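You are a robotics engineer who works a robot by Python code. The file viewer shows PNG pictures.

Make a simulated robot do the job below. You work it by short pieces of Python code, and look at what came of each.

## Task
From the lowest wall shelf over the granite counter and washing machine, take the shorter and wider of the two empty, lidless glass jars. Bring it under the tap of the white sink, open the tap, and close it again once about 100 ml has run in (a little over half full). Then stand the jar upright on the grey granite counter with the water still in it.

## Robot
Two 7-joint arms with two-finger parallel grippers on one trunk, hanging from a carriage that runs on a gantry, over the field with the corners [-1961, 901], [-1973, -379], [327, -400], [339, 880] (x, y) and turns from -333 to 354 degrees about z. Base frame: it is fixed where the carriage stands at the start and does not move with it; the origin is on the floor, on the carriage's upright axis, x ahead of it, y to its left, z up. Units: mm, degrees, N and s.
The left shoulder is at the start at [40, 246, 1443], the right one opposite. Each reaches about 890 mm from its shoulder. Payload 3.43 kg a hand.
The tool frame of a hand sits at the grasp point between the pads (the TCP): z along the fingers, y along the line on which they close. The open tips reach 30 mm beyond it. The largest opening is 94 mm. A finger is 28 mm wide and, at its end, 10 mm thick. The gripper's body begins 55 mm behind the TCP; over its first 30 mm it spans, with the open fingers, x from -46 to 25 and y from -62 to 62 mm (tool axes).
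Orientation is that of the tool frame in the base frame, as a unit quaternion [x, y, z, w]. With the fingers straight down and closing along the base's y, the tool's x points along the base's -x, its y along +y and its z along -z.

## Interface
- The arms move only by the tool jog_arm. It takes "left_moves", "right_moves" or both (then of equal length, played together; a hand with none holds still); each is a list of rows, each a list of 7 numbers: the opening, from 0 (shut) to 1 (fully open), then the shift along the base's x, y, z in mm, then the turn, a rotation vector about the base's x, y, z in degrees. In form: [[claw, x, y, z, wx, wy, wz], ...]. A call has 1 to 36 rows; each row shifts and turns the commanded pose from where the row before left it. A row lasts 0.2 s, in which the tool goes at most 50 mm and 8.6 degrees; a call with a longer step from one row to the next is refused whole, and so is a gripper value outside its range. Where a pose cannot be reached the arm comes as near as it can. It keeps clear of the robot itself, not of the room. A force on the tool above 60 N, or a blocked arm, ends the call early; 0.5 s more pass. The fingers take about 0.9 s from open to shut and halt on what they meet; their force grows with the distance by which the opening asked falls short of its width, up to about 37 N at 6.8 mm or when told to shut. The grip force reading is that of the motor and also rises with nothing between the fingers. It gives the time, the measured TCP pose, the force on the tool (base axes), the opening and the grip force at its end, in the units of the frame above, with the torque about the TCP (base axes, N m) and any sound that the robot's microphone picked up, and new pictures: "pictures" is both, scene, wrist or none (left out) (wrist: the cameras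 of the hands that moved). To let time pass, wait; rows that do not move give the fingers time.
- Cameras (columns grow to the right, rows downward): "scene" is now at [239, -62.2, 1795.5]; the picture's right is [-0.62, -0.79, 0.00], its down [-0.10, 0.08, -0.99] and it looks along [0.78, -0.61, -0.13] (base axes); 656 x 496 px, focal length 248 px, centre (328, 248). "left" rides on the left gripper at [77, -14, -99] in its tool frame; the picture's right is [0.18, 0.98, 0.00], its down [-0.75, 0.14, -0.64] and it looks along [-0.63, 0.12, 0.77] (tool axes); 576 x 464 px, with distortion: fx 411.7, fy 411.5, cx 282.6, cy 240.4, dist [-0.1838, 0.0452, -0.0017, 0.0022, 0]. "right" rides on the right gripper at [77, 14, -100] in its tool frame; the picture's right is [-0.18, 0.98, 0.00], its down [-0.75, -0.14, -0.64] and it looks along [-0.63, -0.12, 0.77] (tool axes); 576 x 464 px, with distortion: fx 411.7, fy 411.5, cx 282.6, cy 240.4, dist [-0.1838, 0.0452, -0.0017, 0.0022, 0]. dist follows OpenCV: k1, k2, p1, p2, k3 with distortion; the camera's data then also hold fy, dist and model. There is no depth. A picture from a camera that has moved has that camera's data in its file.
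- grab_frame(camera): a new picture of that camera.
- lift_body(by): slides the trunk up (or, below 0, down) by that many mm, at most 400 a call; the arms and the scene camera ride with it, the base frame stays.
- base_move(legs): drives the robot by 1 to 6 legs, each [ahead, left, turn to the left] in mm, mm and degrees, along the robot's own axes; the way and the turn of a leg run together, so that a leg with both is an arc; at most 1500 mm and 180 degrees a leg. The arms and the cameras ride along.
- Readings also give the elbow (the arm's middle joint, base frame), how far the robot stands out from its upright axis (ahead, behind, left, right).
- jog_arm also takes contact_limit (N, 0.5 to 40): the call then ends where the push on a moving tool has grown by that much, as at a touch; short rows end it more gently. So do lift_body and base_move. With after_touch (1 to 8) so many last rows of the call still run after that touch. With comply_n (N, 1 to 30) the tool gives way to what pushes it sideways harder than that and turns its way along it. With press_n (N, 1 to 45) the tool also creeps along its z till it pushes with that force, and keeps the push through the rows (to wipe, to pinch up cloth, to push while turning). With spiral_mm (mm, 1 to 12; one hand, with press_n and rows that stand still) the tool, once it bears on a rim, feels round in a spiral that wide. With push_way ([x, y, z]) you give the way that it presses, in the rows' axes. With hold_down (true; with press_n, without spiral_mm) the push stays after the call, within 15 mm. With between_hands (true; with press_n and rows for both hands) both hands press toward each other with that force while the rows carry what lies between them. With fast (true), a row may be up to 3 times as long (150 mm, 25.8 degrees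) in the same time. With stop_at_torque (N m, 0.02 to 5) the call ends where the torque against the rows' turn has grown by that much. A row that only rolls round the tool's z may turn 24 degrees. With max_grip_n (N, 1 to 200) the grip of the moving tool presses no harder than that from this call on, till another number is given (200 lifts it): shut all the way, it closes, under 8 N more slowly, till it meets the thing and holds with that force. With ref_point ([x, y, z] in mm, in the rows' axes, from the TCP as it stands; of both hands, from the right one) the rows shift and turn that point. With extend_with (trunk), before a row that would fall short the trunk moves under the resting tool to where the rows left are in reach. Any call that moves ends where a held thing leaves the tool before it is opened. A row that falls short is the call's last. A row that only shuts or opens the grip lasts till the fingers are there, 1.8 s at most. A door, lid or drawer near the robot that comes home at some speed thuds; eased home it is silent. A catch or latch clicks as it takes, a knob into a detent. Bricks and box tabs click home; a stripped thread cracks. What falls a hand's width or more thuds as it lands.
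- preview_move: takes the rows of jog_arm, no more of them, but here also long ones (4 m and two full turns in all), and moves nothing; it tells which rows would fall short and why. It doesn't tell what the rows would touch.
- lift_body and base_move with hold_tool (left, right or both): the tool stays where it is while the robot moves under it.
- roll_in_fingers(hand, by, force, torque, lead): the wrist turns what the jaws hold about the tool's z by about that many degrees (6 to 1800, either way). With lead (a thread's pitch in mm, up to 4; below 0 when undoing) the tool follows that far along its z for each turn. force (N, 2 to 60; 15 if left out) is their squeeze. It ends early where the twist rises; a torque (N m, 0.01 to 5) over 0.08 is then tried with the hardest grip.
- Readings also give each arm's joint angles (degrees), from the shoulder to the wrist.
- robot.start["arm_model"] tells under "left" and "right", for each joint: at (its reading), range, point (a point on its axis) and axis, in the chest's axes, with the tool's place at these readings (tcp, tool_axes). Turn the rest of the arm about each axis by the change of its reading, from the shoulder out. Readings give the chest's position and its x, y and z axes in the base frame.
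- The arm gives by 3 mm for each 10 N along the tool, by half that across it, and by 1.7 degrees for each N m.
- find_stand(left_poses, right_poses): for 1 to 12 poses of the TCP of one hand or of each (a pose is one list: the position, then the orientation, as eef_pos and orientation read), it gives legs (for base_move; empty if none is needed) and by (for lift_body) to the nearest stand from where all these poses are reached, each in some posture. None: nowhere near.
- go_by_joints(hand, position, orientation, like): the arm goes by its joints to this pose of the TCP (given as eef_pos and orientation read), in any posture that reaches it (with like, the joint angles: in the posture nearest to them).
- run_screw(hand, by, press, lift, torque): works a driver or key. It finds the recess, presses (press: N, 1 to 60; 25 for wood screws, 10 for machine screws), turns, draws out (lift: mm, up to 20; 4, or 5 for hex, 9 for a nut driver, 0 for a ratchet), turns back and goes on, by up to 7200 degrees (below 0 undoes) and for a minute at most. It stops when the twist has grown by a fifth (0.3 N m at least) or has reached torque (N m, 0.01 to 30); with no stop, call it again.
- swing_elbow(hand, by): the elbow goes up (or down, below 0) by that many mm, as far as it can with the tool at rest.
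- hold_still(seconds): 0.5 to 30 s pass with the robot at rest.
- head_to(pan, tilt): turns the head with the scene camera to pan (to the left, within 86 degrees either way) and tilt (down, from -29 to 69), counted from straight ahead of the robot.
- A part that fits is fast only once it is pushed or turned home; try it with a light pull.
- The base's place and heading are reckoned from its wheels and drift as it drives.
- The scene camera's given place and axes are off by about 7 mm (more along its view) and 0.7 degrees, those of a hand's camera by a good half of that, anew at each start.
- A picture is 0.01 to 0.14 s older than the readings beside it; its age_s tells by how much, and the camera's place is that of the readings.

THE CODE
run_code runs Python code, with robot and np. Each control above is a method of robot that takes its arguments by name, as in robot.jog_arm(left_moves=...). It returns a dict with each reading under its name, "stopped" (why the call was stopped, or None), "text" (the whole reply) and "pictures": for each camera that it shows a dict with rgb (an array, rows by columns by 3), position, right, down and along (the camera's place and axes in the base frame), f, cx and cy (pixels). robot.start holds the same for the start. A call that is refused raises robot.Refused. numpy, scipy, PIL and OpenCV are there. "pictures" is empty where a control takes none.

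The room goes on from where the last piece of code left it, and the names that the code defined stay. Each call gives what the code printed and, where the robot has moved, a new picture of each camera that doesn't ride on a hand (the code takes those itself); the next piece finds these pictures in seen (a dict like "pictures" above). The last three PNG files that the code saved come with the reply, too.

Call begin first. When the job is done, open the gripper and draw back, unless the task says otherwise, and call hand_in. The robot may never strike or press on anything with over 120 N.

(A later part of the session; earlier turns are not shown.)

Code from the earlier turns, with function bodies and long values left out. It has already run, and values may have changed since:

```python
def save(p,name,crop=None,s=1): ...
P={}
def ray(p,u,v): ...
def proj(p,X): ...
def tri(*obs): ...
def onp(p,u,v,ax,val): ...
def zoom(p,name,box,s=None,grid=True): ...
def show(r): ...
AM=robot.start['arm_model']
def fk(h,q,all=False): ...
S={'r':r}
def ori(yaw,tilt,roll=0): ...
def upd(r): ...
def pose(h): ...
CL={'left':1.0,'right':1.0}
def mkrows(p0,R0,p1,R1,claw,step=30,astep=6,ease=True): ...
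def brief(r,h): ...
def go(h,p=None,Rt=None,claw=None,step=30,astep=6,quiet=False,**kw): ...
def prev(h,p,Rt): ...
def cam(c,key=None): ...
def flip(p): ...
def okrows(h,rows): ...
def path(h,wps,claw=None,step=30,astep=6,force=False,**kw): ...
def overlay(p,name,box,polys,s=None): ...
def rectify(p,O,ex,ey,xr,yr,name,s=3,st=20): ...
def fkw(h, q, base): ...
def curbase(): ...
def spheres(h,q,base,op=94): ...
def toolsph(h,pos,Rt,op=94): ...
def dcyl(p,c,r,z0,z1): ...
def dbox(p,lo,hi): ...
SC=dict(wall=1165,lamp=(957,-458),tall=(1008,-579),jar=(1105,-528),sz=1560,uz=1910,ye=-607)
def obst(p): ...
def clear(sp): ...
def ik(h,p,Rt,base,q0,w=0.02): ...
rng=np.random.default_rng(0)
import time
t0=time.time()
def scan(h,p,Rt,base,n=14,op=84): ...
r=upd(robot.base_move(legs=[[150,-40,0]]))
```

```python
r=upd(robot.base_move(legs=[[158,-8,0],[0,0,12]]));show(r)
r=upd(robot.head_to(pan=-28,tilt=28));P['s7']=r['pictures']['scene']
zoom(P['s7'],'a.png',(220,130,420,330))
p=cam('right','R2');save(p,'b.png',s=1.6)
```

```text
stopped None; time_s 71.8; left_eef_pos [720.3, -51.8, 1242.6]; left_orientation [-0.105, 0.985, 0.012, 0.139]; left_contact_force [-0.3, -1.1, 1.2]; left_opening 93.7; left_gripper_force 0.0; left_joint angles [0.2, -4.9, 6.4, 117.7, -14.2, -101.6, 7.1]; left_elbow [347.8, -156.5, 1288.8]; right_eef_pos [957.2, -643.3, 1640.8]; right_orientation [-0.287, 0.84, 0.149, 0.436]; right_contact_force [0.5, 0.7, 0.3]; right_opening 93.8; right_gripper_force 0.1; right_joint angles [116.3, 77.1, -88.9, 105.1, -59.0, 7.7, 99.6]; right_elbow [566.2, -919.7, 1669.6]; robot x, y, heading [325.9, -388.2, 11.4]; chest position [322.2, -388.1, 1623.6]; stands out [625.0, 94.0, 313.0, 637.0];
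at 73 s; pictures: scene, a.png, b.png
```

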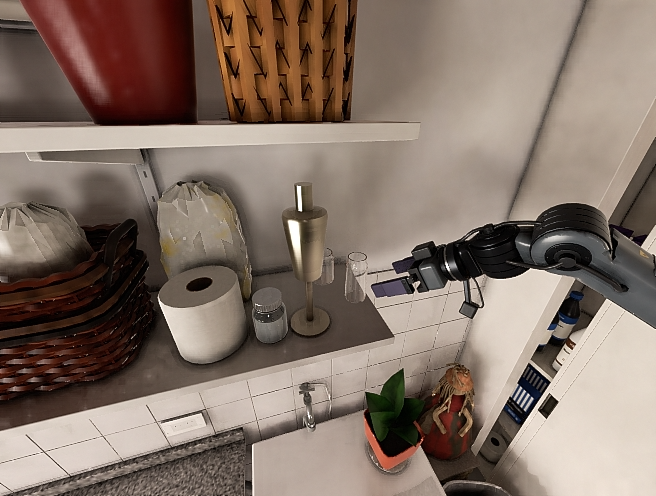

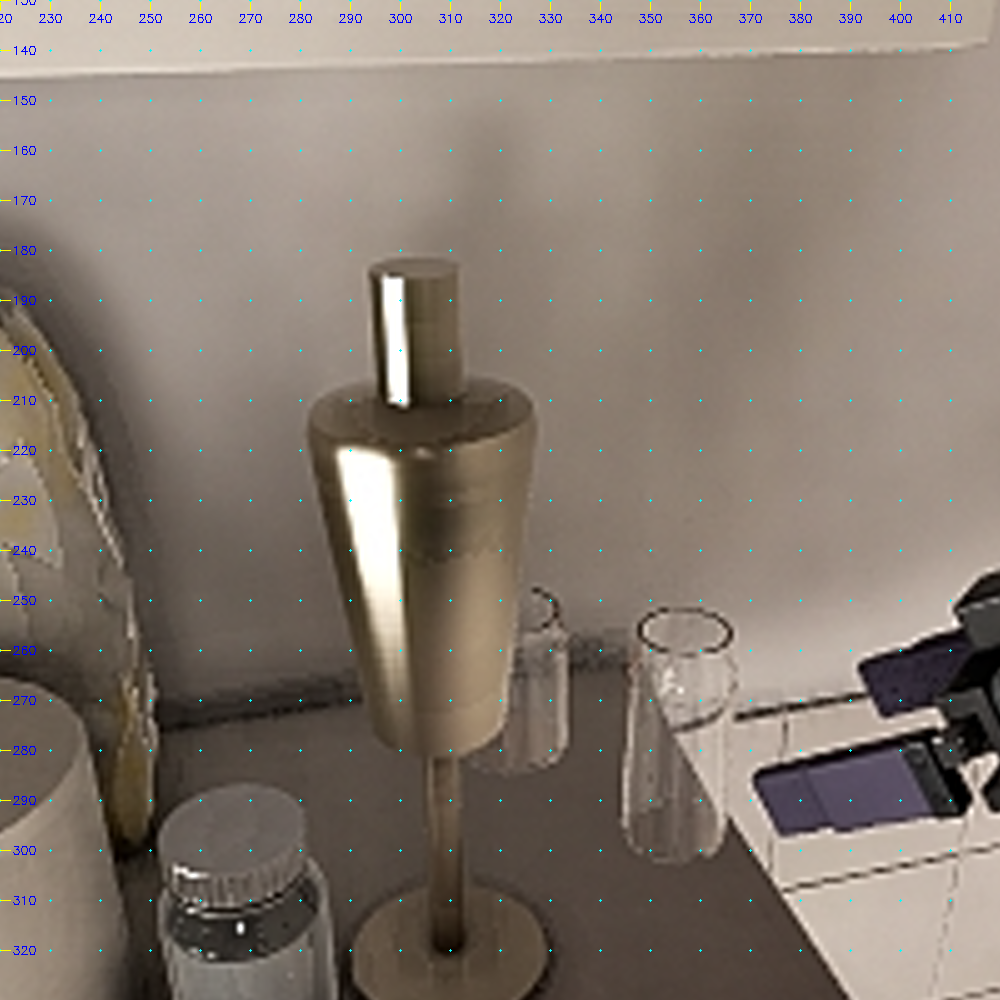

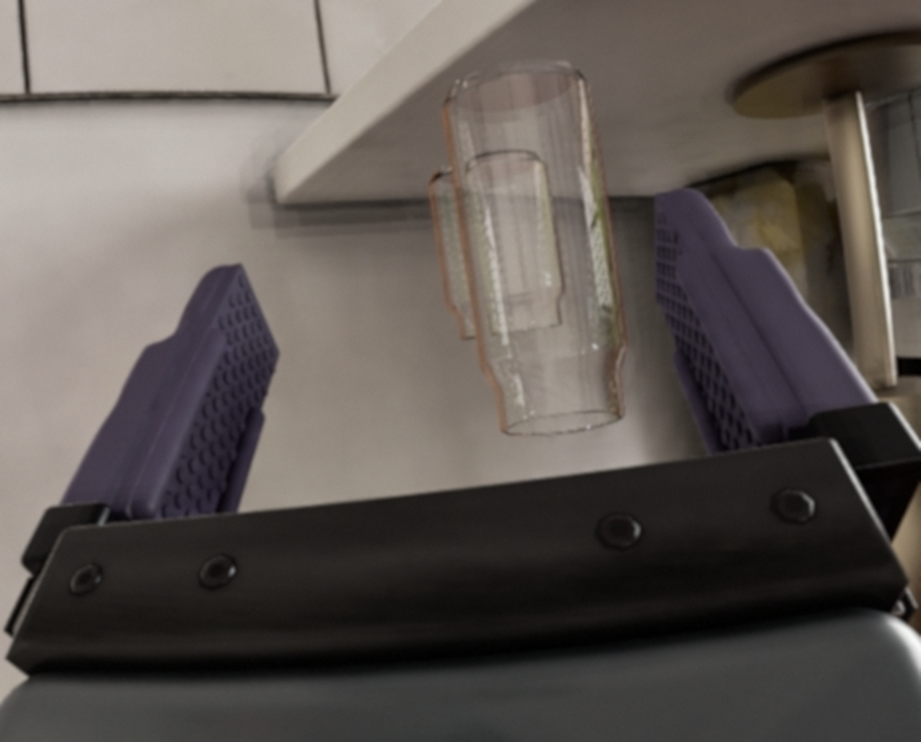

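```python
path('right',[([950,-700,1645],ori(40,35)),([1065,-690,1645],ori(80,35))],step=20)
p=cam('right','R3');save(p,'a.png',s=1.6)
```

```text
right t 74.2 stop None pos [948.9, -701.0, 1646.2] q [-0.303, 0.834, 0.158, 0.434] F [-0.6, 0.0, 0.6] T [0.01, 0.0, -0.05] open 93.8 g 0.0 J [116.7, 81.8, -87.1, 100.3, -62.4, 14.9, 90.2] el [544.8, -935.7, 1659.0]
    ["right joints allow a turn about the tool's z of: [80.0, -260.0]"]
right t 76.5 stop None pos [1066.6, -690.7, 1643.8] q [-0.572, 0.678, 0.297, 0.353] F [0.3, 0.3, -0.5] T [-0.01, -0.01, 0.01] open 93.8 g 0.1 J [116.0, 34.9, -138.5, 22.5, -44.4, 93.8, 53.2] el [708.8, -740.4, 1727.4]
    ["right joints allow a turn about the tool's z of: [90.0, -310.0]"]
at 76 s; pictures: scene, a.png
```

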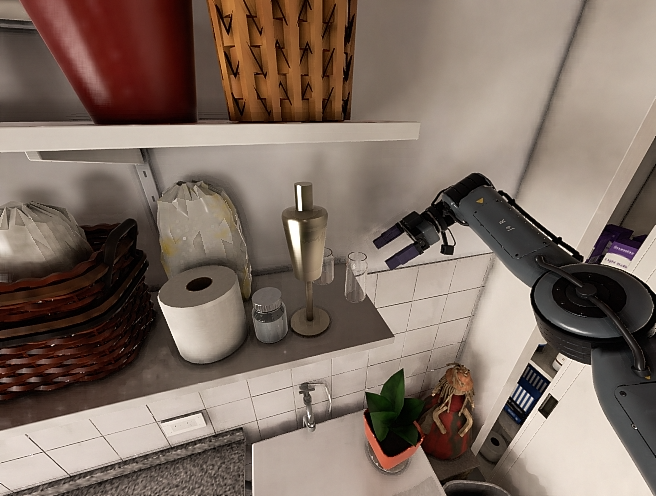

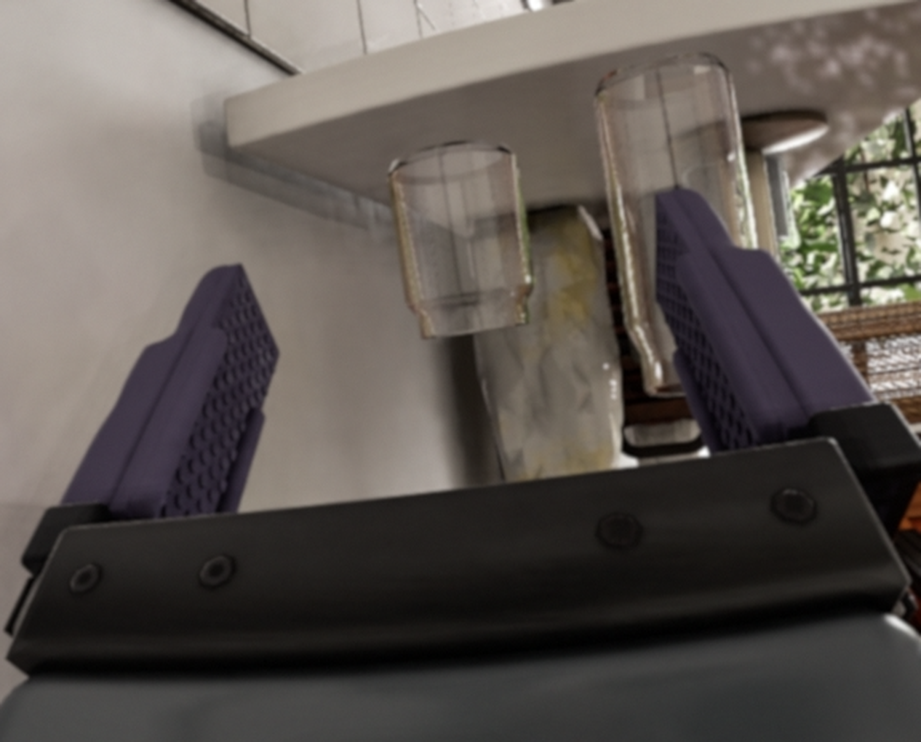

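```python
path('right',[([940,-730,1650],ori(45,35)),([820,-680,1650],ori(20,35)),([850,-545,1650],ori(8,35))],step=25)
p=cam('right','R4');save(p,'a.png',s=1.6)
zoom(P['R3'],'b.png',(120,20,480,260))
zoom(P['R2'],'c.png',(150,20,450,290))
```

```text
right t 78.5 stop None pos [939.9, -728.3, 1648.4] q [-0.339, 0.82, 0.175, 0.427] F [0.3, 0.1, 1.4] T [-0.02, -0.01, 0.0] open 93.8 g 0.1 J [112.8, 83.3, -81.4, 95.8, -66.3, 21.2, 81.6] el [538.1, -936.0, 1653.0]
    ["right joints allow a turn about the tool's z of: [90.0, -250.0]"]
right t 80.5 stop None pos [819.2, -682.1, 1652.7] q [-0.151, 0.873, 0.083, 0.456] F [0.0, 0.4, 0.2] T [-0.01, -0.03, -0.03] open 93.8 g 0.0 J [117.4, 92.2, -71.2, 134.3, -78.3, 0.0, 127.2] el [487.9, -953.5, 1639.2]
    ["right joints allow a turn about the tool's z of: [40.0, -300.0]"]
right t 82.5 stop None pos [851.0, -542.2, 1648.9] q [-0.061, 0.886, 0.031, 0.459] F [0.3, 0.4, -0.4] T [-0.02, -0.03, -0.01] open 93.8 g 0.1 J [139.7, 56.3, -103.0, 132.8, -82.2, -14.2, 168.3] el [602.3, -854.3, 1779.8]
    ["right joints allow a turn about the tool's z of: [0.0, -340.0]"]
at 83 s; pictures: scene, a.png, b.png, c.png
```

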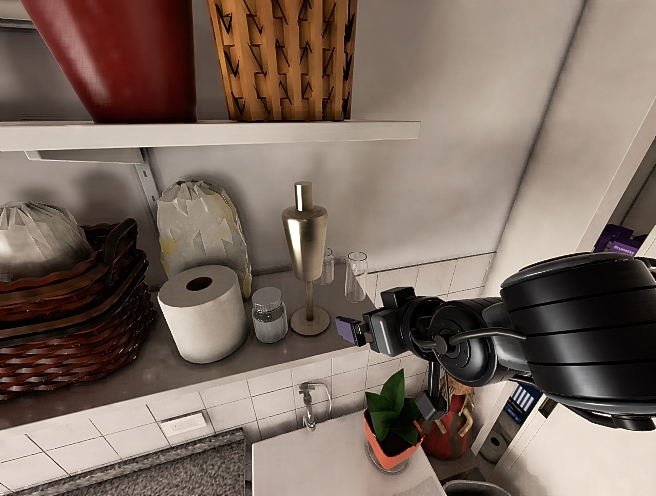

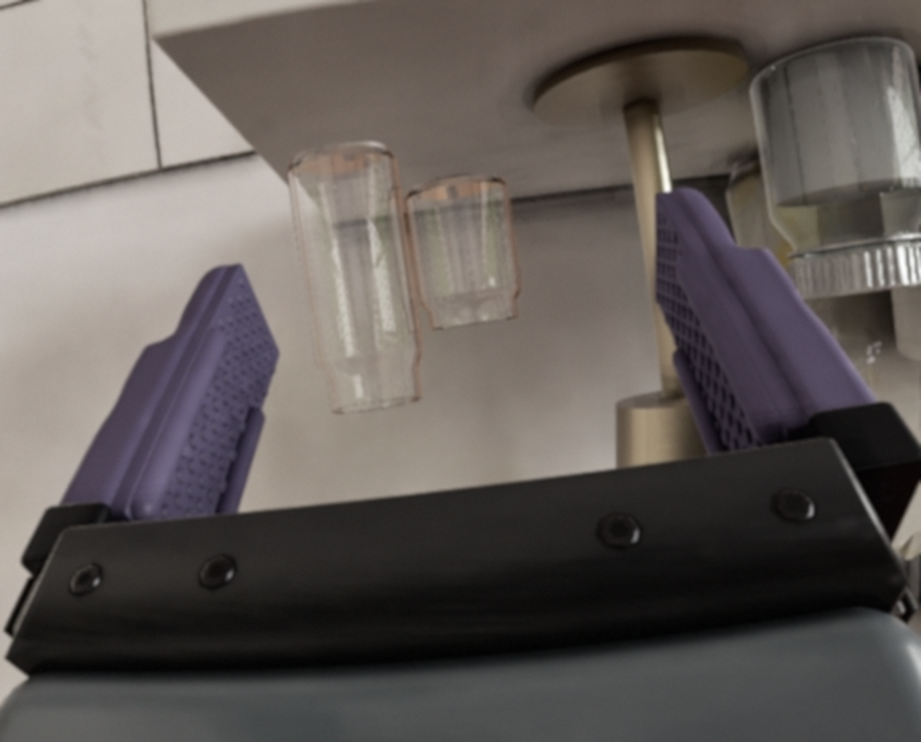

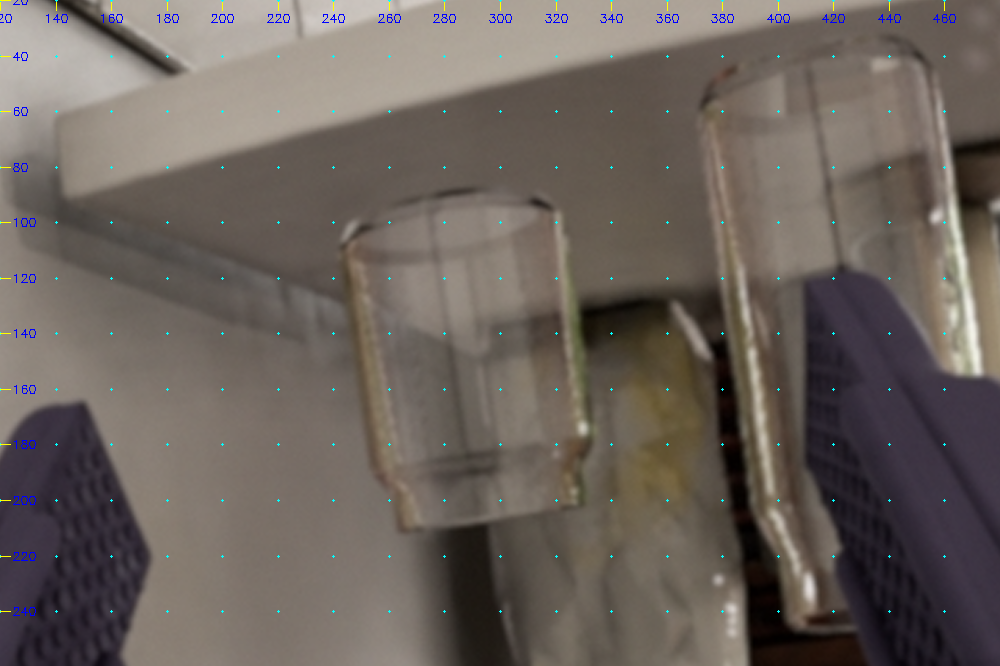

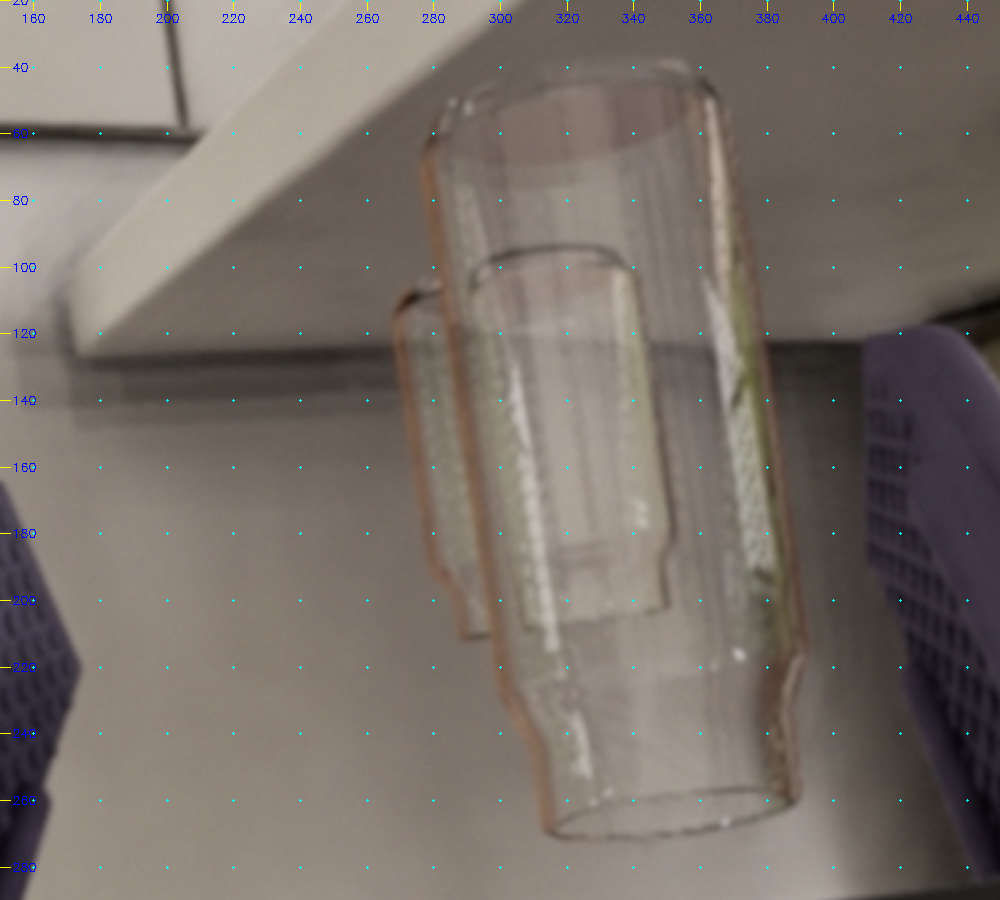

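```python
a,b,c=P['R2'],P['R3'],P['R4']
k=1/1.6
print('short rim',tri((a,319.5,207),(b,296.8,206.5),(c,475*k,323*k)))
print('short bot',tri((b,283,101),(c,456*k,190*k)))
print('tall rim',tri((a,351.5,264.5),(c,377*k,407*k)))
print('tall bot',tri((a,321,58),(b,413,48),(c,342*k,162*k)))
print('back corner',tri((a,175,127.5),(b,143,92)))
print('front corner',tri((c,155*k,37*k),(P['s7'],394,337)))
print('lamp foot',tri((a,842*k,97*k),(c,640*k,106*k),(P['s7'],309.5,319.5)))
def circ(c,r,z,n=40):
    t=np.linspace(0,2*np.pi,n);return np.stack([c[0]+r*np.cos(t),c[1]+r*np.sin(t),np.full(n,z)],1)
def width(p,X,u1,v1,u2,v2):
    o,d1=ray(p,u1,v1);o,d2=ray(p,u2,v2);return 2*np.linalg.norm(X-o)*np.sin(np.arccos(d1@d2)/2)
X=tri((a,319.5,207),(b,296.8,206.5),(c,475*k,323*k))[0]
print('rim w',width(b,X,263.5,211,330,202),'body w',width(b,X-[0,0,30],251,165,331,155))
zoom(c,'a.png',(160,70,360,270))
```

```text
short rim (array([1101. , -520.7, 1637.5]), [[1.2, -0.6], [-0.6, 1.4], [-0.8, -0.6]])
short bot (array([1099.2, -520. , 1560.5]), [[0.0, 1.8], [-0.5, -1.4]])
tall rim (array([1011.7, -573.5, 1669. ]), [[0.1, 1.0], [-0.0, -0.7]])
tall bot (array([1009.4, -573.8, 1561. ]), [[1.2, -2.9], [-1.6, 4.4], [-1.8, -1.1]])
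back corner (array([1160.6, -604.6, 1557.7]), [[-0.5, -1.3], [0.3, 1.8]])
front corner (array([ 858.2, -596. , 1572.1]), [[-5.7, 3.9], [-1.1, 0.6]])
lamp foot (array([ 958.8, -458. , 1568.2]), [[4.4, -3.3], [-1.1, -3.4], [-0.2, -2.2]])
rim w 48.53507438370089 body w 57.96439391860128
at 83 s; pictures: a.png
```

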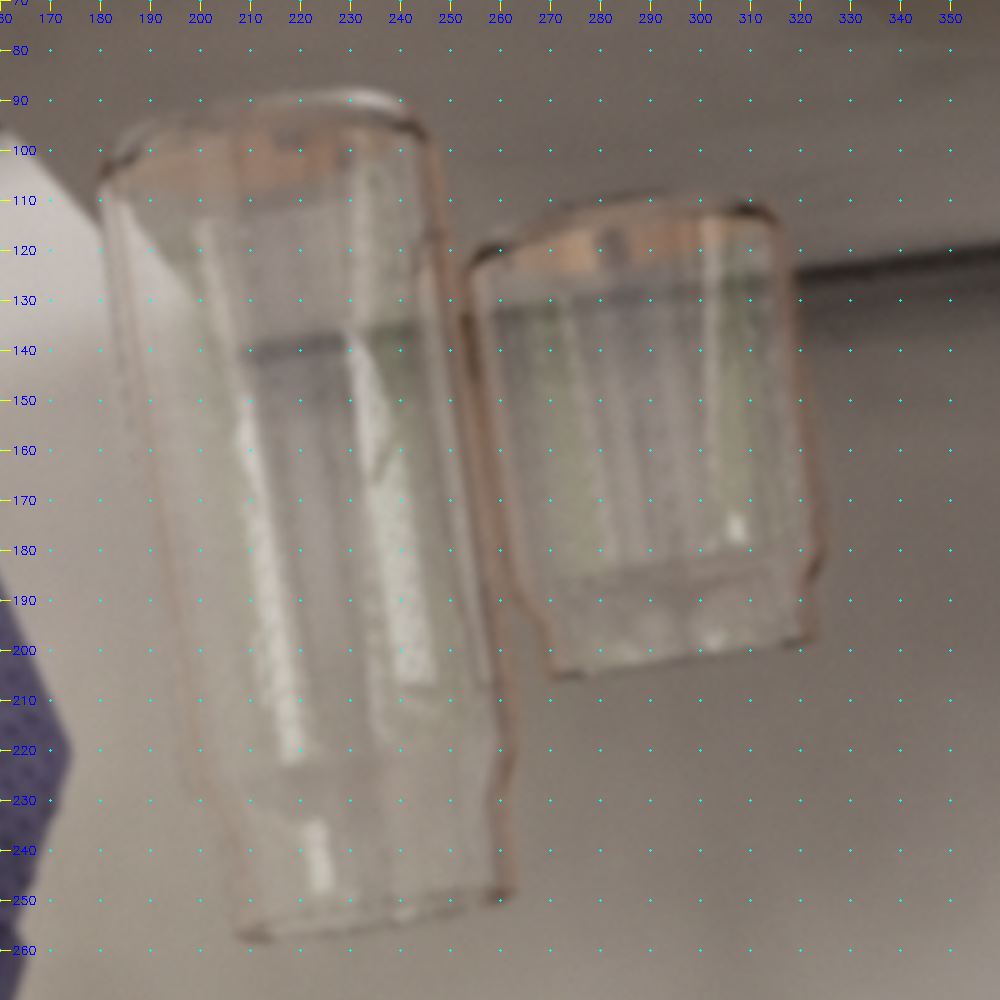

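```python
print(tri((a,205.5,60),(c,161*k,170*k)), tri((a,27*k,95*k),(b,249*k,37*k)))
for p,u,v in((a,205.5,60),(a,27*k,95*k),(b,249*k,37*k),(b,300*k,74*k),(c,161*k,170*k)):
    print([onp(p,u,v,0,x) for x in(1160,1170,1180)])
print('splash',onp(P['s7'],243,427,0,1170))
print('upper corner',tri((P['s7'],419,139),(P['s6'],281.5,186),(P['s4'],340.5,162)))
SC.update(jar=(1100.5,-520.5),tall=(1011,-573.5),lamp=(957,-452),sz=1557)
def scene_polys():
    j,t,l,z=SC['jar'],SC['tall'],SC['lamp'],SC['sz']
    return [circ(j,29,z+3),circ(j,29,z+64),circ(j,24.2,z+80.5),circ(t,23,z+3),circ(t,19,z+112),circ(l,42,z+5),circ(l,24,z+125),circ(l,37,z+240),circ(l,14,z+286),np.array([[1160,-604,z],[868,-602,z],[868,-300,z]]),np.array([[870,-592,1908],[870,-300,1908]])]
overlay(b,'a.png',(120,0,576,300),scene_polys()[:-2])
overlay(c,'b.png',(60,0,520,300),scene_polys()[:-1])
overlay(P['s7'],'c.png',(220,120,440,350),scene_polys())
```

```text
(array([ 992.1, -644.9, 1565.3]), [[-2.2, -22.4], [4.4, 12.1]]) (array([1084. , -707. , 1555.7]), [[15.3, 37.8], [5.7, -69.3]])
[array([1160. , -570.3, 1502.8]), array([1170. , -565.9, 1498.6]), array([1180. , -561.4, 1494.3])]
[array([1160. , -714.3, 1501.9]), array([1170. , -714.5, 1497.6]), array([1180. , -714.7, 1493.3])]
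[array([1160. , -580.9, 1504.8]), array([1170. , -563.3, 1494.7]), array([1180. , -545.7, 1484.6])]
[array([1160. , -537.9, 1506.6]), array([1170. , -517. , 1496.7]), array([1180. , -496.1, 1486.7])]
[array([1160. , -711.5, 1501.4]), array([1170. , -715.4, 1498.1]), array([1180. , -719.2, 1494.8])]
splash [1170.  -218.   875.9]
upper corner (array([ 864.9, -589.2, 1912.3]), [[-0.3, 1.6], [0.3, -0.1], [-0.3, -0.7]])
at 83 s; pictures: a.png, b.png, c.png
```

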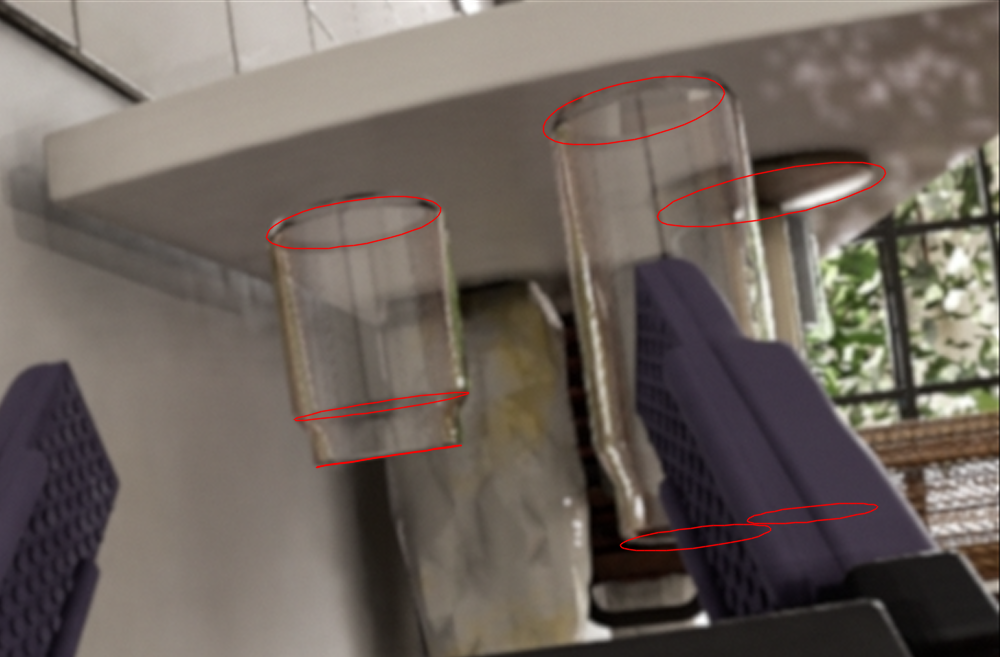

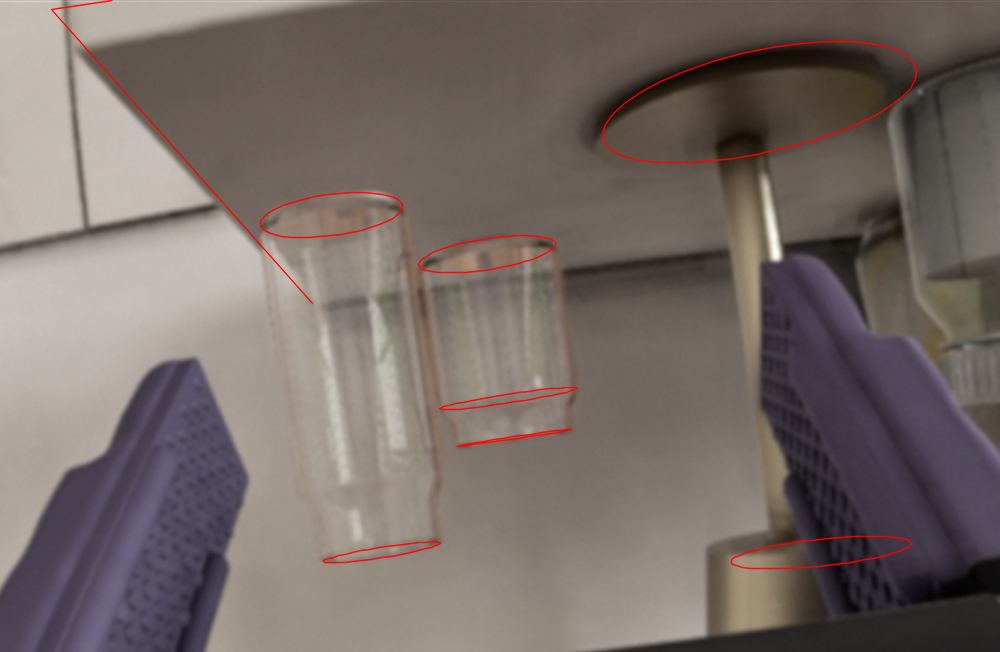

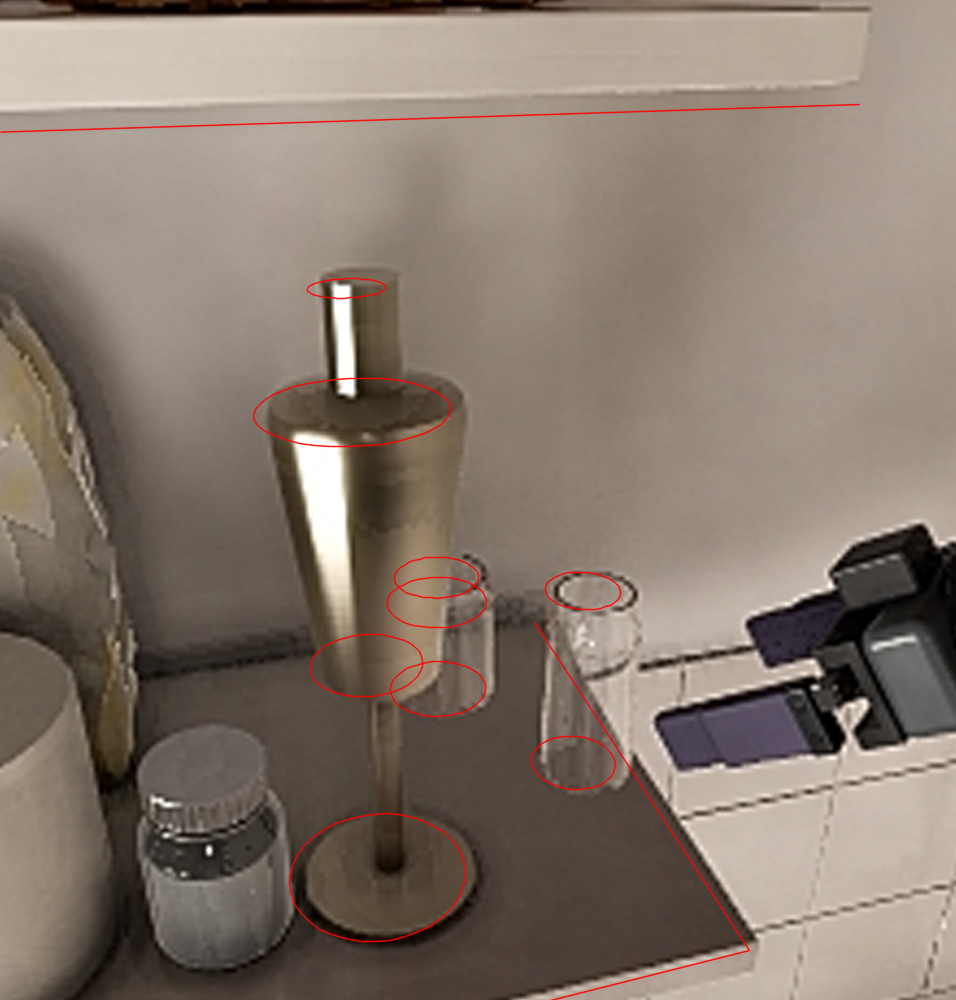

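```python
def toolcam(p,h):
    t,Rt=pose(h);M=Rt.as_matrix();q=dict(p)
    q['position']=(p['position']-t)@M
    for kk in('right','down','along'): q[kk]=np.array(p[kk])@M
    return q
TC=toolcam(P['R4'],'right');print(TC['position'])
for n,u,v,x in(('railL',62,531,25),('railR',830,437,25),('railL2',8,660,25),('railR2',905,580,25),('carrL',46,508,14),('carrR',888,403,14),('tipL',240,265,14),('tipR',657,193,14),('tipRout',695,190,14),('stepR',768,250,14),('stepL',145,346,14),('tipLfar',279,352,-14),('tipRfar',657,300,-14)):
    print(n,onp(TC,u*k,v*k,0,x))
print(robot.start['left_opening'])
go('right',claw=0.74)
r=upd(robot.hold_still(seconds=1));brief(r,'right')
p=cam('right','R5');save(p,'a.png',s=1.6)
```

```text
[ 76.2  15.3 -99.7]
railL [ 25.  -42.9 -54.7]
railR [ 25.   44.9 -54.3]
railL2 [ 25.  -41.8 -72.2]
railR2 [ 25.   44.6 -71.8]
carrL [ 14.  -61.1 -40. ]
carrR [ 14.   61.3 -40.3]
tipL [ 14.  -45.7  29.1]
tipR [14.  47.1 29.7]
tipRout [14.  55.  28.6]
stepR [14.  60.1  0.9]
stepL [ 14.  -59.3   1.7]
tipLfar [-14.  -47.2  33.1]
tipRfar [-14.   47.3  30.9]
93.7
right t 83.3 stop None pos [851.0, -542.3, 1648.9] q [-0.061, 0.886, 0.031, 0.459] F [-0.1, -0.4, 0.1] T [0.02, 0.0, -0.02] open 70.0 g 0.0 J [139.7, 56.3, -102.9, 132.8, -82.3, -14.2, 168.3] el [602.3, -854.3, 1779.8]
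    ["right joints allow a turn about the tool's z of: [0.0, -340.0]"]
right t 84.3 stop None pos [851.0, -542.4, 1648.9] q [-0.061, 0.886, 0.031, 0.459] F [0.0, -0.7, 0.4] T [-0.02, -0.02, -0.02] open 70.0 g 0.1 J [139.7, 56.3, -102.9, 132.8, -82.3, -14.2, 168.2] el [602.3, -854.3, 1779.8]
at 84 s; pictures: scene, a.png
```

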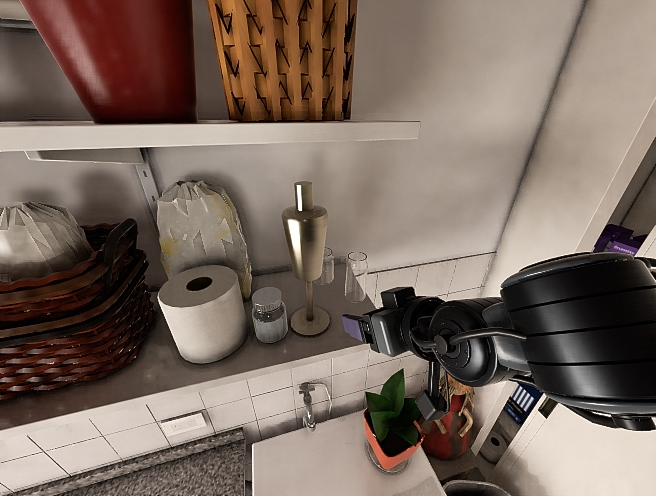

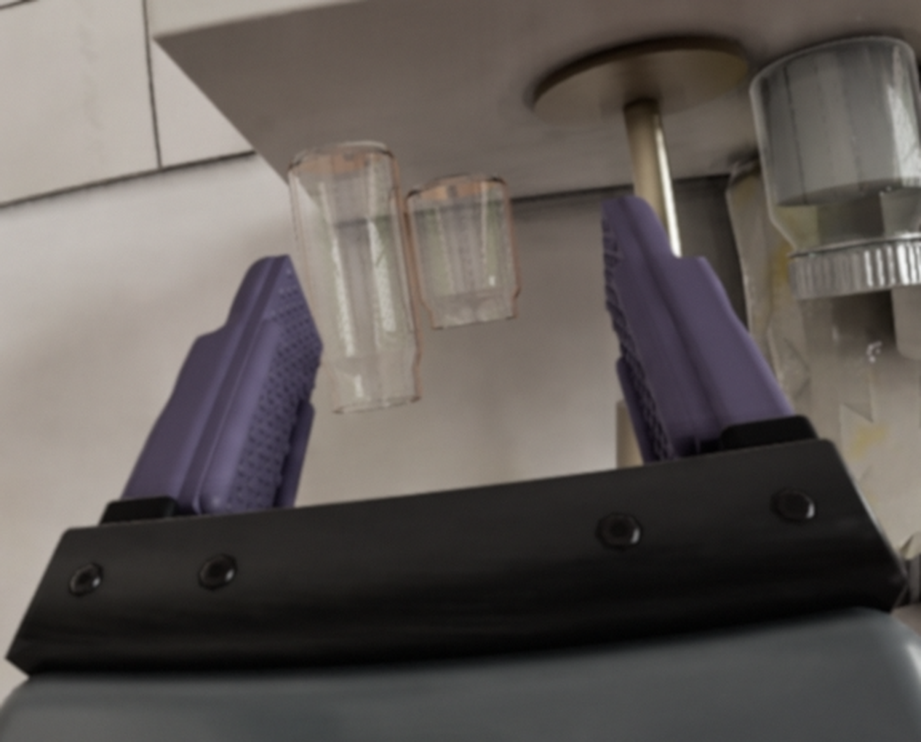

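```python
SC.update(wall=1167,lamp=(958,-457),ye=-604)
def toolsph(h,pos,Rt,op=94):
    sy=14 if h=='right' else -14
    L=[('wrist',[0,0,-150],40),('wrist',[0,0,-120],39),('cam',[87,sy,-110],20),('brk',[58,sy,-120],12)]
    for y in(-41,-20,0,20,41):
        for x in(-18,18):
            for z in(-62,-85,-105): L.append(('body',[x,y,z],8))
    for y in(-20,20):
        for z in(-66,-100): L.append(('box',[-38,y,z],9))
    for s in(-1,1):
        for x in(-9,9):
            L+= [('fing',[x,s*(op/2+5),25],6),('fing',[x,s*(op/2+7),0],7),('fing',[x,s*(op/2+7),-22],8),('fing',[x,s*(op/2+7),-45],8)]
    return [(n,pos+Rt@np.array(v,float),r) for n,v,r in L]
for hd in(12,20,28,36,44):
    base=[322,-388,1623.6,hd];q=np.array([116.0,34.9,-138.5,22.5,-44.4,93.8,53.2]);print(hd)
    for p in([1092,-700,1615],[1096,-620,1610],[1100,-532,1606]):
        q,e=ik('right',np.array(p,float),ori(86,35),base,q,0.02)
        c=clear(spheres('right',q,base,76))
        print('  ',round(e,1),q.round(0),fkw('right',q,base)[2][3],{kk:c[kk] for kk in('wall','tall','lamp','shelf','upper')})
```

```text
12
   11.0 [ 104.   35. -131.   10.   -0.  101.   88.] [ 729.9 -732.5 1671.6] {'wall': (32.0, 'fing'), 'tall': (68.0, 'fing'), 'lamp': (181.0, 'fing'), 'shelf': (74.0, 'fing'), 'upper': (235.0, 'fore')}
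   0.0 [ 108.   34. -133.   25.   -2.   90.   89.] [ 726.1 -730.  1696. ] {'wall': (19.0, 'fing'), 'tall': (16.0, 'fing'), 'lamp': (121.0, 'fing'), 'shelf': (25.0, 'fing'), 'upper': (200.0, 'j6')}
   0.0 [ 111.   31. -131.   35.   -5.   79.   91.] [ 727.6 -713.  1711.6] {'wall': (15.0, 'fing'), 'tall': (8.0, 'fing'), 'lamp': (67.0, 'fing'), 'shelf': (21.0, 'fing'), 'upper': (155.0, 'j6')}
20
   0.0 [ 113.   44. -145.   17.  -31.  102.   58.] [ 751.8 -728.3 1699.7] {'wall': (23.0, 'fing'), 'tall': (75.0, 'fing'), 'lamp': (188.0, 'fing'), 'shelf': (79.0, 'fing'), 'upper': (203.0, 'fore')}
   0.0 [ 118.   44. -137.   32.  -45.   87.   52.] [ 743.8 -728.4 1726.7] {'wall': (19.0, 'fing'), 'tall': (16.0, 'fing'), 'lamp': (121.0, 'fing'), 'shelf': (25.0, 'fing'), 'upper': (158.0, 'j5')}
   0.0 [ 116.   42. -124.   40.  -49.   73.   54.] [ 749.1 -714.7 1726.6] {'wall': (15.0, 'fing'), 'tall': (8.0, 'fing'), 'lamp': (67.0, 'fing'), 'shelf': (21.0, 'fing'), 'upper': (118.0, 'fore')}
28
   0.1 [ 119.   65. -145.   31.   44.   98.  127.] [ 747.8 -778.9 1679.7] {'wall': (23.0, 'fing'), 'tall': (75.0, 'fing'), 'lamp': (188.0, 'fing'), 'shelf': (79.0, 'fing'), 'upper': (249.0, 'box')}
   0.0 [ 113.   59. -145.   31.   69.   89.  151.] [ 767.8 -748.  1675.6] {'wall': (19.0, 'fing'), 'tall': (16.0, 'fing'), 'lamp': (121.0, 'fing'), 'shelf': (25.0, 'fing'), 'upper': (206.0, 'j6')}
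   5.4 [ 106.   49. -145.   23.   82.   81.  167.] [ 794.1 -691.  1664.6] {'wall': (11.0, 'fing'), 'tall': (13.0, 'fing'), 'lamp': (71.0, 'fing'), 'shelf': (22.0, 'fing'), 'upper': (165.0, 'j6')}
36
   0.1 [ 125.   75. -145.   29.   60.  106.  143.] [ 768.8 -767.3 1662. ] {'wall': (23.0, 'fing'), 'tall': (75.0, 'fing'), 'lamp': (188.0, 'fing'), 'shelf': (79.0, 'fing'), 'upper': (249.0, 'box')}
   0.8 [ 118.   70. -145.   31.   82.   96.  165.] [ 787.5 -739.3 1664.9] {'wall': (18.0, 'fing'), 'tall': (17.0, 'fing'), 'lamp': (121.0, 'fing'), 'shelf': (25.0, 'fing'), 'upper': (210.0, 'j6')}
   21.0 [ 112.   61. -145.   27.   82.   88.  167.] [ 811.9 -690.1 1667. ] {'wall': (-3.0, 'j6'), 'tall': (26.0, 'fing'), 'lamp': (82.0, 'fing'), 'shelf': (23.0, 'fing'), 'upper': (165.0, 'j6')}
44
   23.3 [ 132.   84. -145.   24.   63.  113.  146.] [ 796.  -737.9 1641.7] {'wall': (5.0, 'fing'), 'tall': (77.0, 'fing'), 'lamp': (188.0, 'fing'), 'shelf': (68.0, 'fing'), 'upper': (250.0, 'upper')}
   9.2 [ 132.   81. -145.   33.   82.  111.  168.] [ 801.8 -728.6 1650. ] {'wall': (13.0, 'fing'), 'tall': (23.0, 'fing'), 'lamp': (127.0, 'fing'), 'shelf': (27.0, 'fing'), 'upper': (212.0, 'j6')}
   32.6 [ 120.   72. -145.   30.   82.   98.  168.] [ 826.2 -684.5 1661.4] {'wall': (-16.0, 'j6'), 'tall': (35.0, 'fing'), 'lamp': (91.0, 'fing'), 'shelf': (24.0, 'fing'), 'upper': (166.0, 'j6')}
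at 84 s; pictures: none, as the robot has not moved
```

```python
def chk(op=76):
    c=clear(spheres('right',S['r']['right_joint angles'],curbase(),op));print('   clear',c)
ok=path('right',[([830,-670,1650],ori(20,35)),([940,-730,1650],ori(45,35)),([1055,-695,1635],ori(78,35))],claw=0.81,step=25)
chk()
prev('right',[1094,-660,1615],ori(87,35))
```

```text
right t 86.3 stop None pos [830.0, -671.4, 1648.5] q [-0.157, 0.873, 0.079, 0.455] F [-0.3, -0.6, 0.8] T [0.02, -0.03, 0.0] open 76.1 g 0.0 J [142.6, 89.9, -98.3, 133.5, -77.7, -2.0, 127.5] el [499.5, -948.2, 1647.1]
    ["right joints allow a turn about the tool's z of: [40.0, -300.0]"]
right t 88.2 stop None pos [939.2, -729.5, 1650.7] q [-0.338, 0.819, 0.178, 0.428] F [-0.6, 0.3, 0.0] T [0.0, 0.01, 0.01] open 76.1 g 0.0 J [138.7, 83.2, -110.0, 96.1, -62.4, 24.0, 83.0] el [527.9, -937.4, 1669.0]
    ["right joints allow a turn about the tool's z of: [90.0, -250.0]"]
right t 90.1 stop None pos [1056.6, -695.4, 1635.7] q [-0.56, 0.689, 0.289, 0.357] F [0.6, -0.7, 0.2] T [-0.02, 0.04, -0.01] open 76.1 g 0.1 J [121.0, 41.5, -134.8, 35.2, -47.6, 83.5, 52.7] el [685.7, -776.7, 1741.8]
    ["right joints allow a turn about the tool's z of: [100.0, -270.0]"]
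   clear {'wall': (59.0, 'fing'), 'lamp': (174.0, 'fing'), 'tall': (58.0, 'fing'), 'shelf': (83.0, 'fing'), 'upper': (190.0, 'j5'), 'cab': (295.0, 'j6')}
right hand would fall short: row 2 (row 2: the arm is stretched; short by 6.0 mm and 1.0 degrees; no clear posture reaches the last pose from here; it does with the tool turned by [-1.0, -17.0, -25.0] degrees about the base axes; with extend_with the robot looks for a place from which the rows are in reach)
at 90 s; pictures: scene
```

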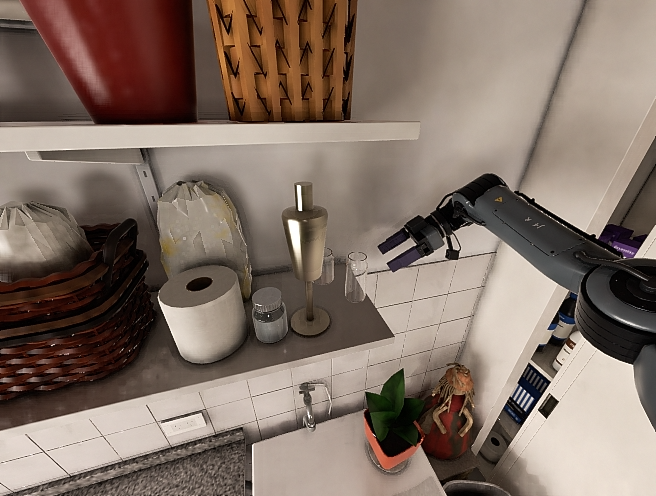

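```python
r=upd(robot.base_move(legs=[[0,0,6]],hold_tool='right'));show(r);chk()
p0,R0=pose('right')
rows=mkrows(p0,R0,np.array([1094,-655,1615.]),ori(87,35),CL['right'],20,4,False)+mkrows(np.array([1094,-655,1615.]),ori(87,35),np.array([1100,-530,1606.]),ori(87,35),CL['right'],20,4,False)
print(okrows('right',rows))
```

```text
stopped None; time_s 91.6; left_eef_pos [683.6, -13.9, 1241.4]; left_orientation [-0.155, 0.978, 0.02, 0.139]; left_contact_force [0.6, 0.6, -0.5]; left_opening 93.7; left_gripper_force 0.1; left_joint angles [0.2, -4.9, 6.4, 117.8, -14.2, -101.7, 7.1]; left_elbow [326.4, -154.6, 1284.8]; right_eef_pos [1054.9, -698.8, 1635.6]; right_orientation [-0.557, 0.691, 0.288, 0.36]; right_contact_force [0.4, -0.3, 0.5]; right_opening 76.1; right_gripper_force 0.0; right_joint angles [129.5, 51.5, -138.6, 43.3, -55.0, 78.6, 47.1]; right_elbow [690.1, -796.1, 1748.5]; robot x, y, heading [321.4, -388.1, 17.4]; chest position [321.6, -388.7, 1623.2]; stands out [665.0, 94.0, 313.0, 704.0]; 
   clear {'wall': (60.0, 'fing'), 'lamp': (177.0, 'fing'), 'tall': (60.0, 'fing'), 'shelf': (85.0, 'fing'), 'upper': (190.0, 'j5'), 'cab': (292.0, 'j6')}
(True, 'every row is in reach')
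at 92 s; pictures: scene
```

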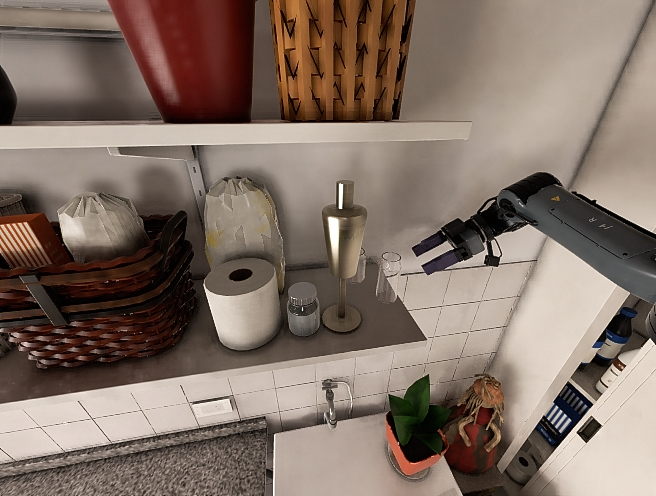

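```python
p=cam('right','R6');overlay(p,'a.png',(120,0,576,300),scene_polys()[:5])
path('right',[([1094,-655,1615],ori(87,35))],step=10,astep=2,contact_limit=8);chk()
p=cam('right','R7');overlay(p,'b.png',(120,0,576,330),scene_polys()[:5])
```

```text
right t 94.8 stop None pos [1091.1, -654.6, 1614.0] q [-0.612, 0.643, 0.317, 0.334] F [-0.3, 0.4, -0.2] T [-0.01, 0.0, 0.03] open 76.1 g 0.1 J [113.0, 38.8, -139.9, 21.6, -33.1, 96.5, 58.7] el [744.5, -719.7, 1708.9]
    ["right joints allow a turn about the tool's z of: [80.0, -280.0]"]
   clear {'wall': (23.0, 'fing'), 'lamp': (149.0, 'fing'), 'tall': (36.0, 'fing'), 'shelf': (43.0, 'fing'), 'upper': (186.0, 'fore'), 'cab': (330.0, 'j6')}
at 95 s; pictures: scene, a.png, b.png
```

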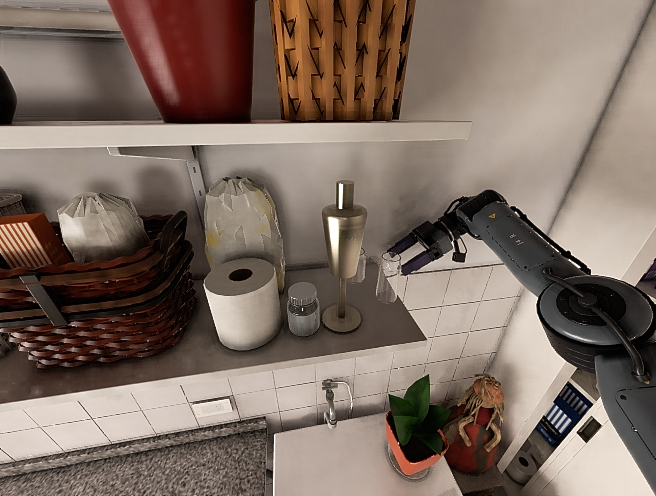

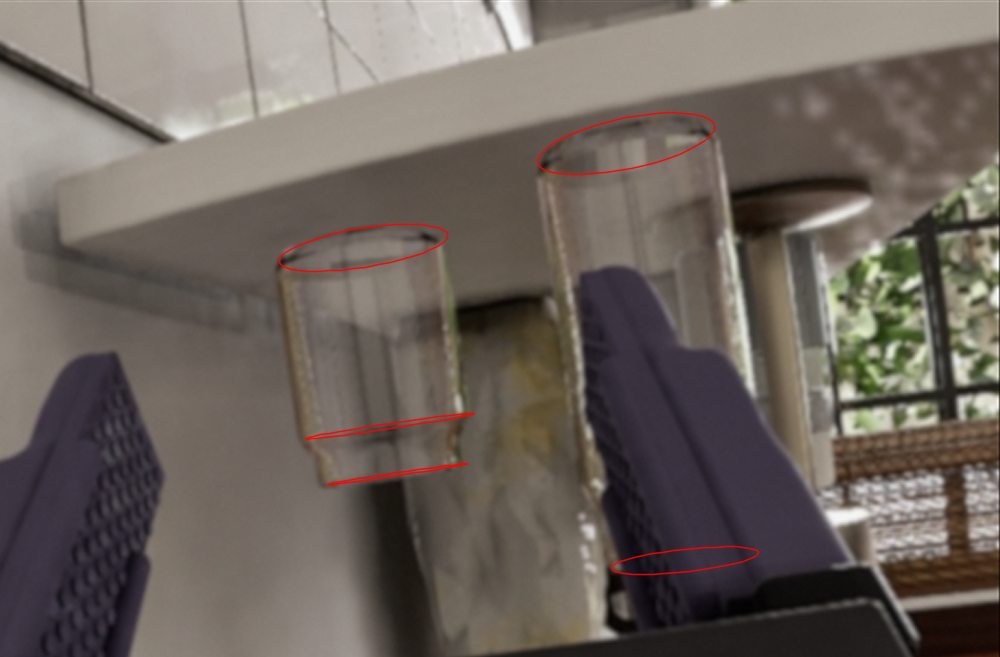

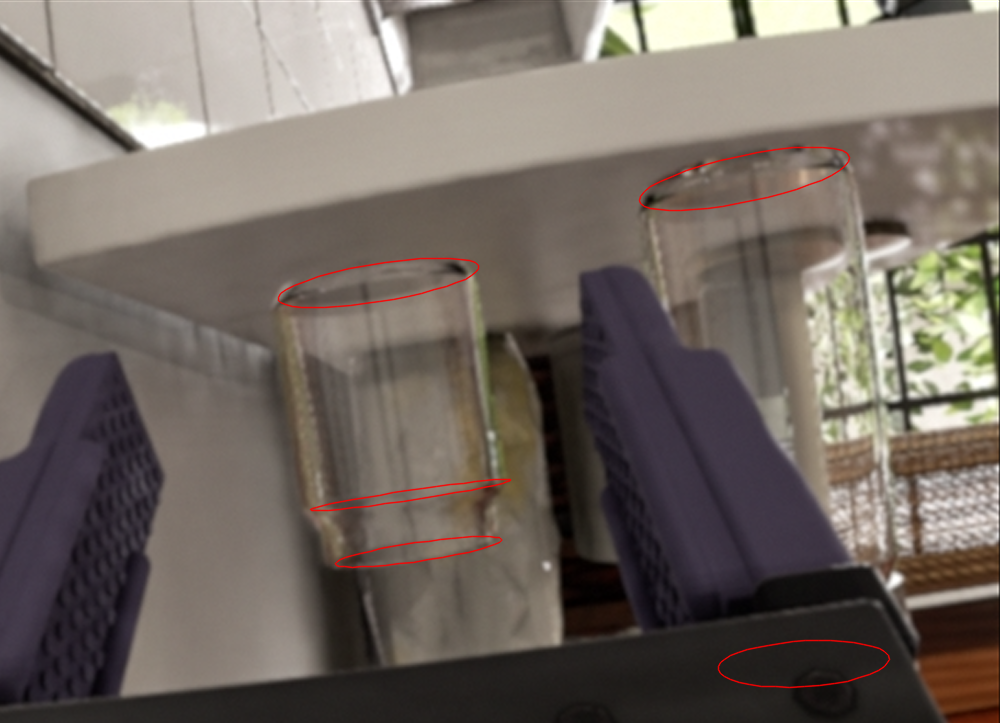

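```python
SC['jar']=(1101.7,-520.5)
path('right',[([1100,-620,1609],ori(87.5,35))],step=8,astep=2,contact_limit=5);chk()
path('right',[([1101,-580,1607],ori(87.5,35))],step=8,astep=2,contact_limit=5);chk()
p=cam('right','R8');overlay(p,'b.png',(60,0,576,400),scene_polys()[:5])
zoom(cam('scene'),'a.png',(320,190,480,320))
```

```text
right t 96.8 stop None pos [1101.3, -619.1, 1609.9] q [-0.614, 0.64, 0.32, 0.333] F [-0.1, -0.2, -0.2] T [-0.04, -0.01, -0.01] open 76.1 g 0.1 J [111.2, 36.0, -136.8, 20.9, -33.0, 94.2, 60.2] el [752.6, -702.6, 1703.7]
    ["right joints allow a turn about the tool's z of: [90.0, -290.0]"]
   clear {'wall': (13.0, 'fing'), 'lamp': (124.0, 'fing'), 'tall': (21.0, 'fing'), 'shelf': (25.0, 'fing'), 'upper': (170.0, 'j5'), 'cab': (365.0, 'j6')}
right t 98.9 stop None pos [1103.3, -581.1, 1606.4] q [-0.614, 0.64, 0.32, 0.333] F [0.2, -1.0, 0.1] T [0.02, 0.0, 0.0] open 76.1 g 0.1 J [112.4, 35.1, -133.0, 26.0, -39.1, 88.1, 57.1] el [749.3, -697.0, 1714.1]
    ["right joints allow a turn about the tool's z of: [120.0, -300.0]"]
   clear {'wall': (13.0, 'fing'), 'lamp': (96.0, 'fing'), 'tall': (14.0, 'fing'), 'shelf': (22.0, 'fing'), 'upper': (146.0, 'fore'), 'cab': (404.0, 'j6')}
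at 99 s; pictures: scene, b.png, a.png
```

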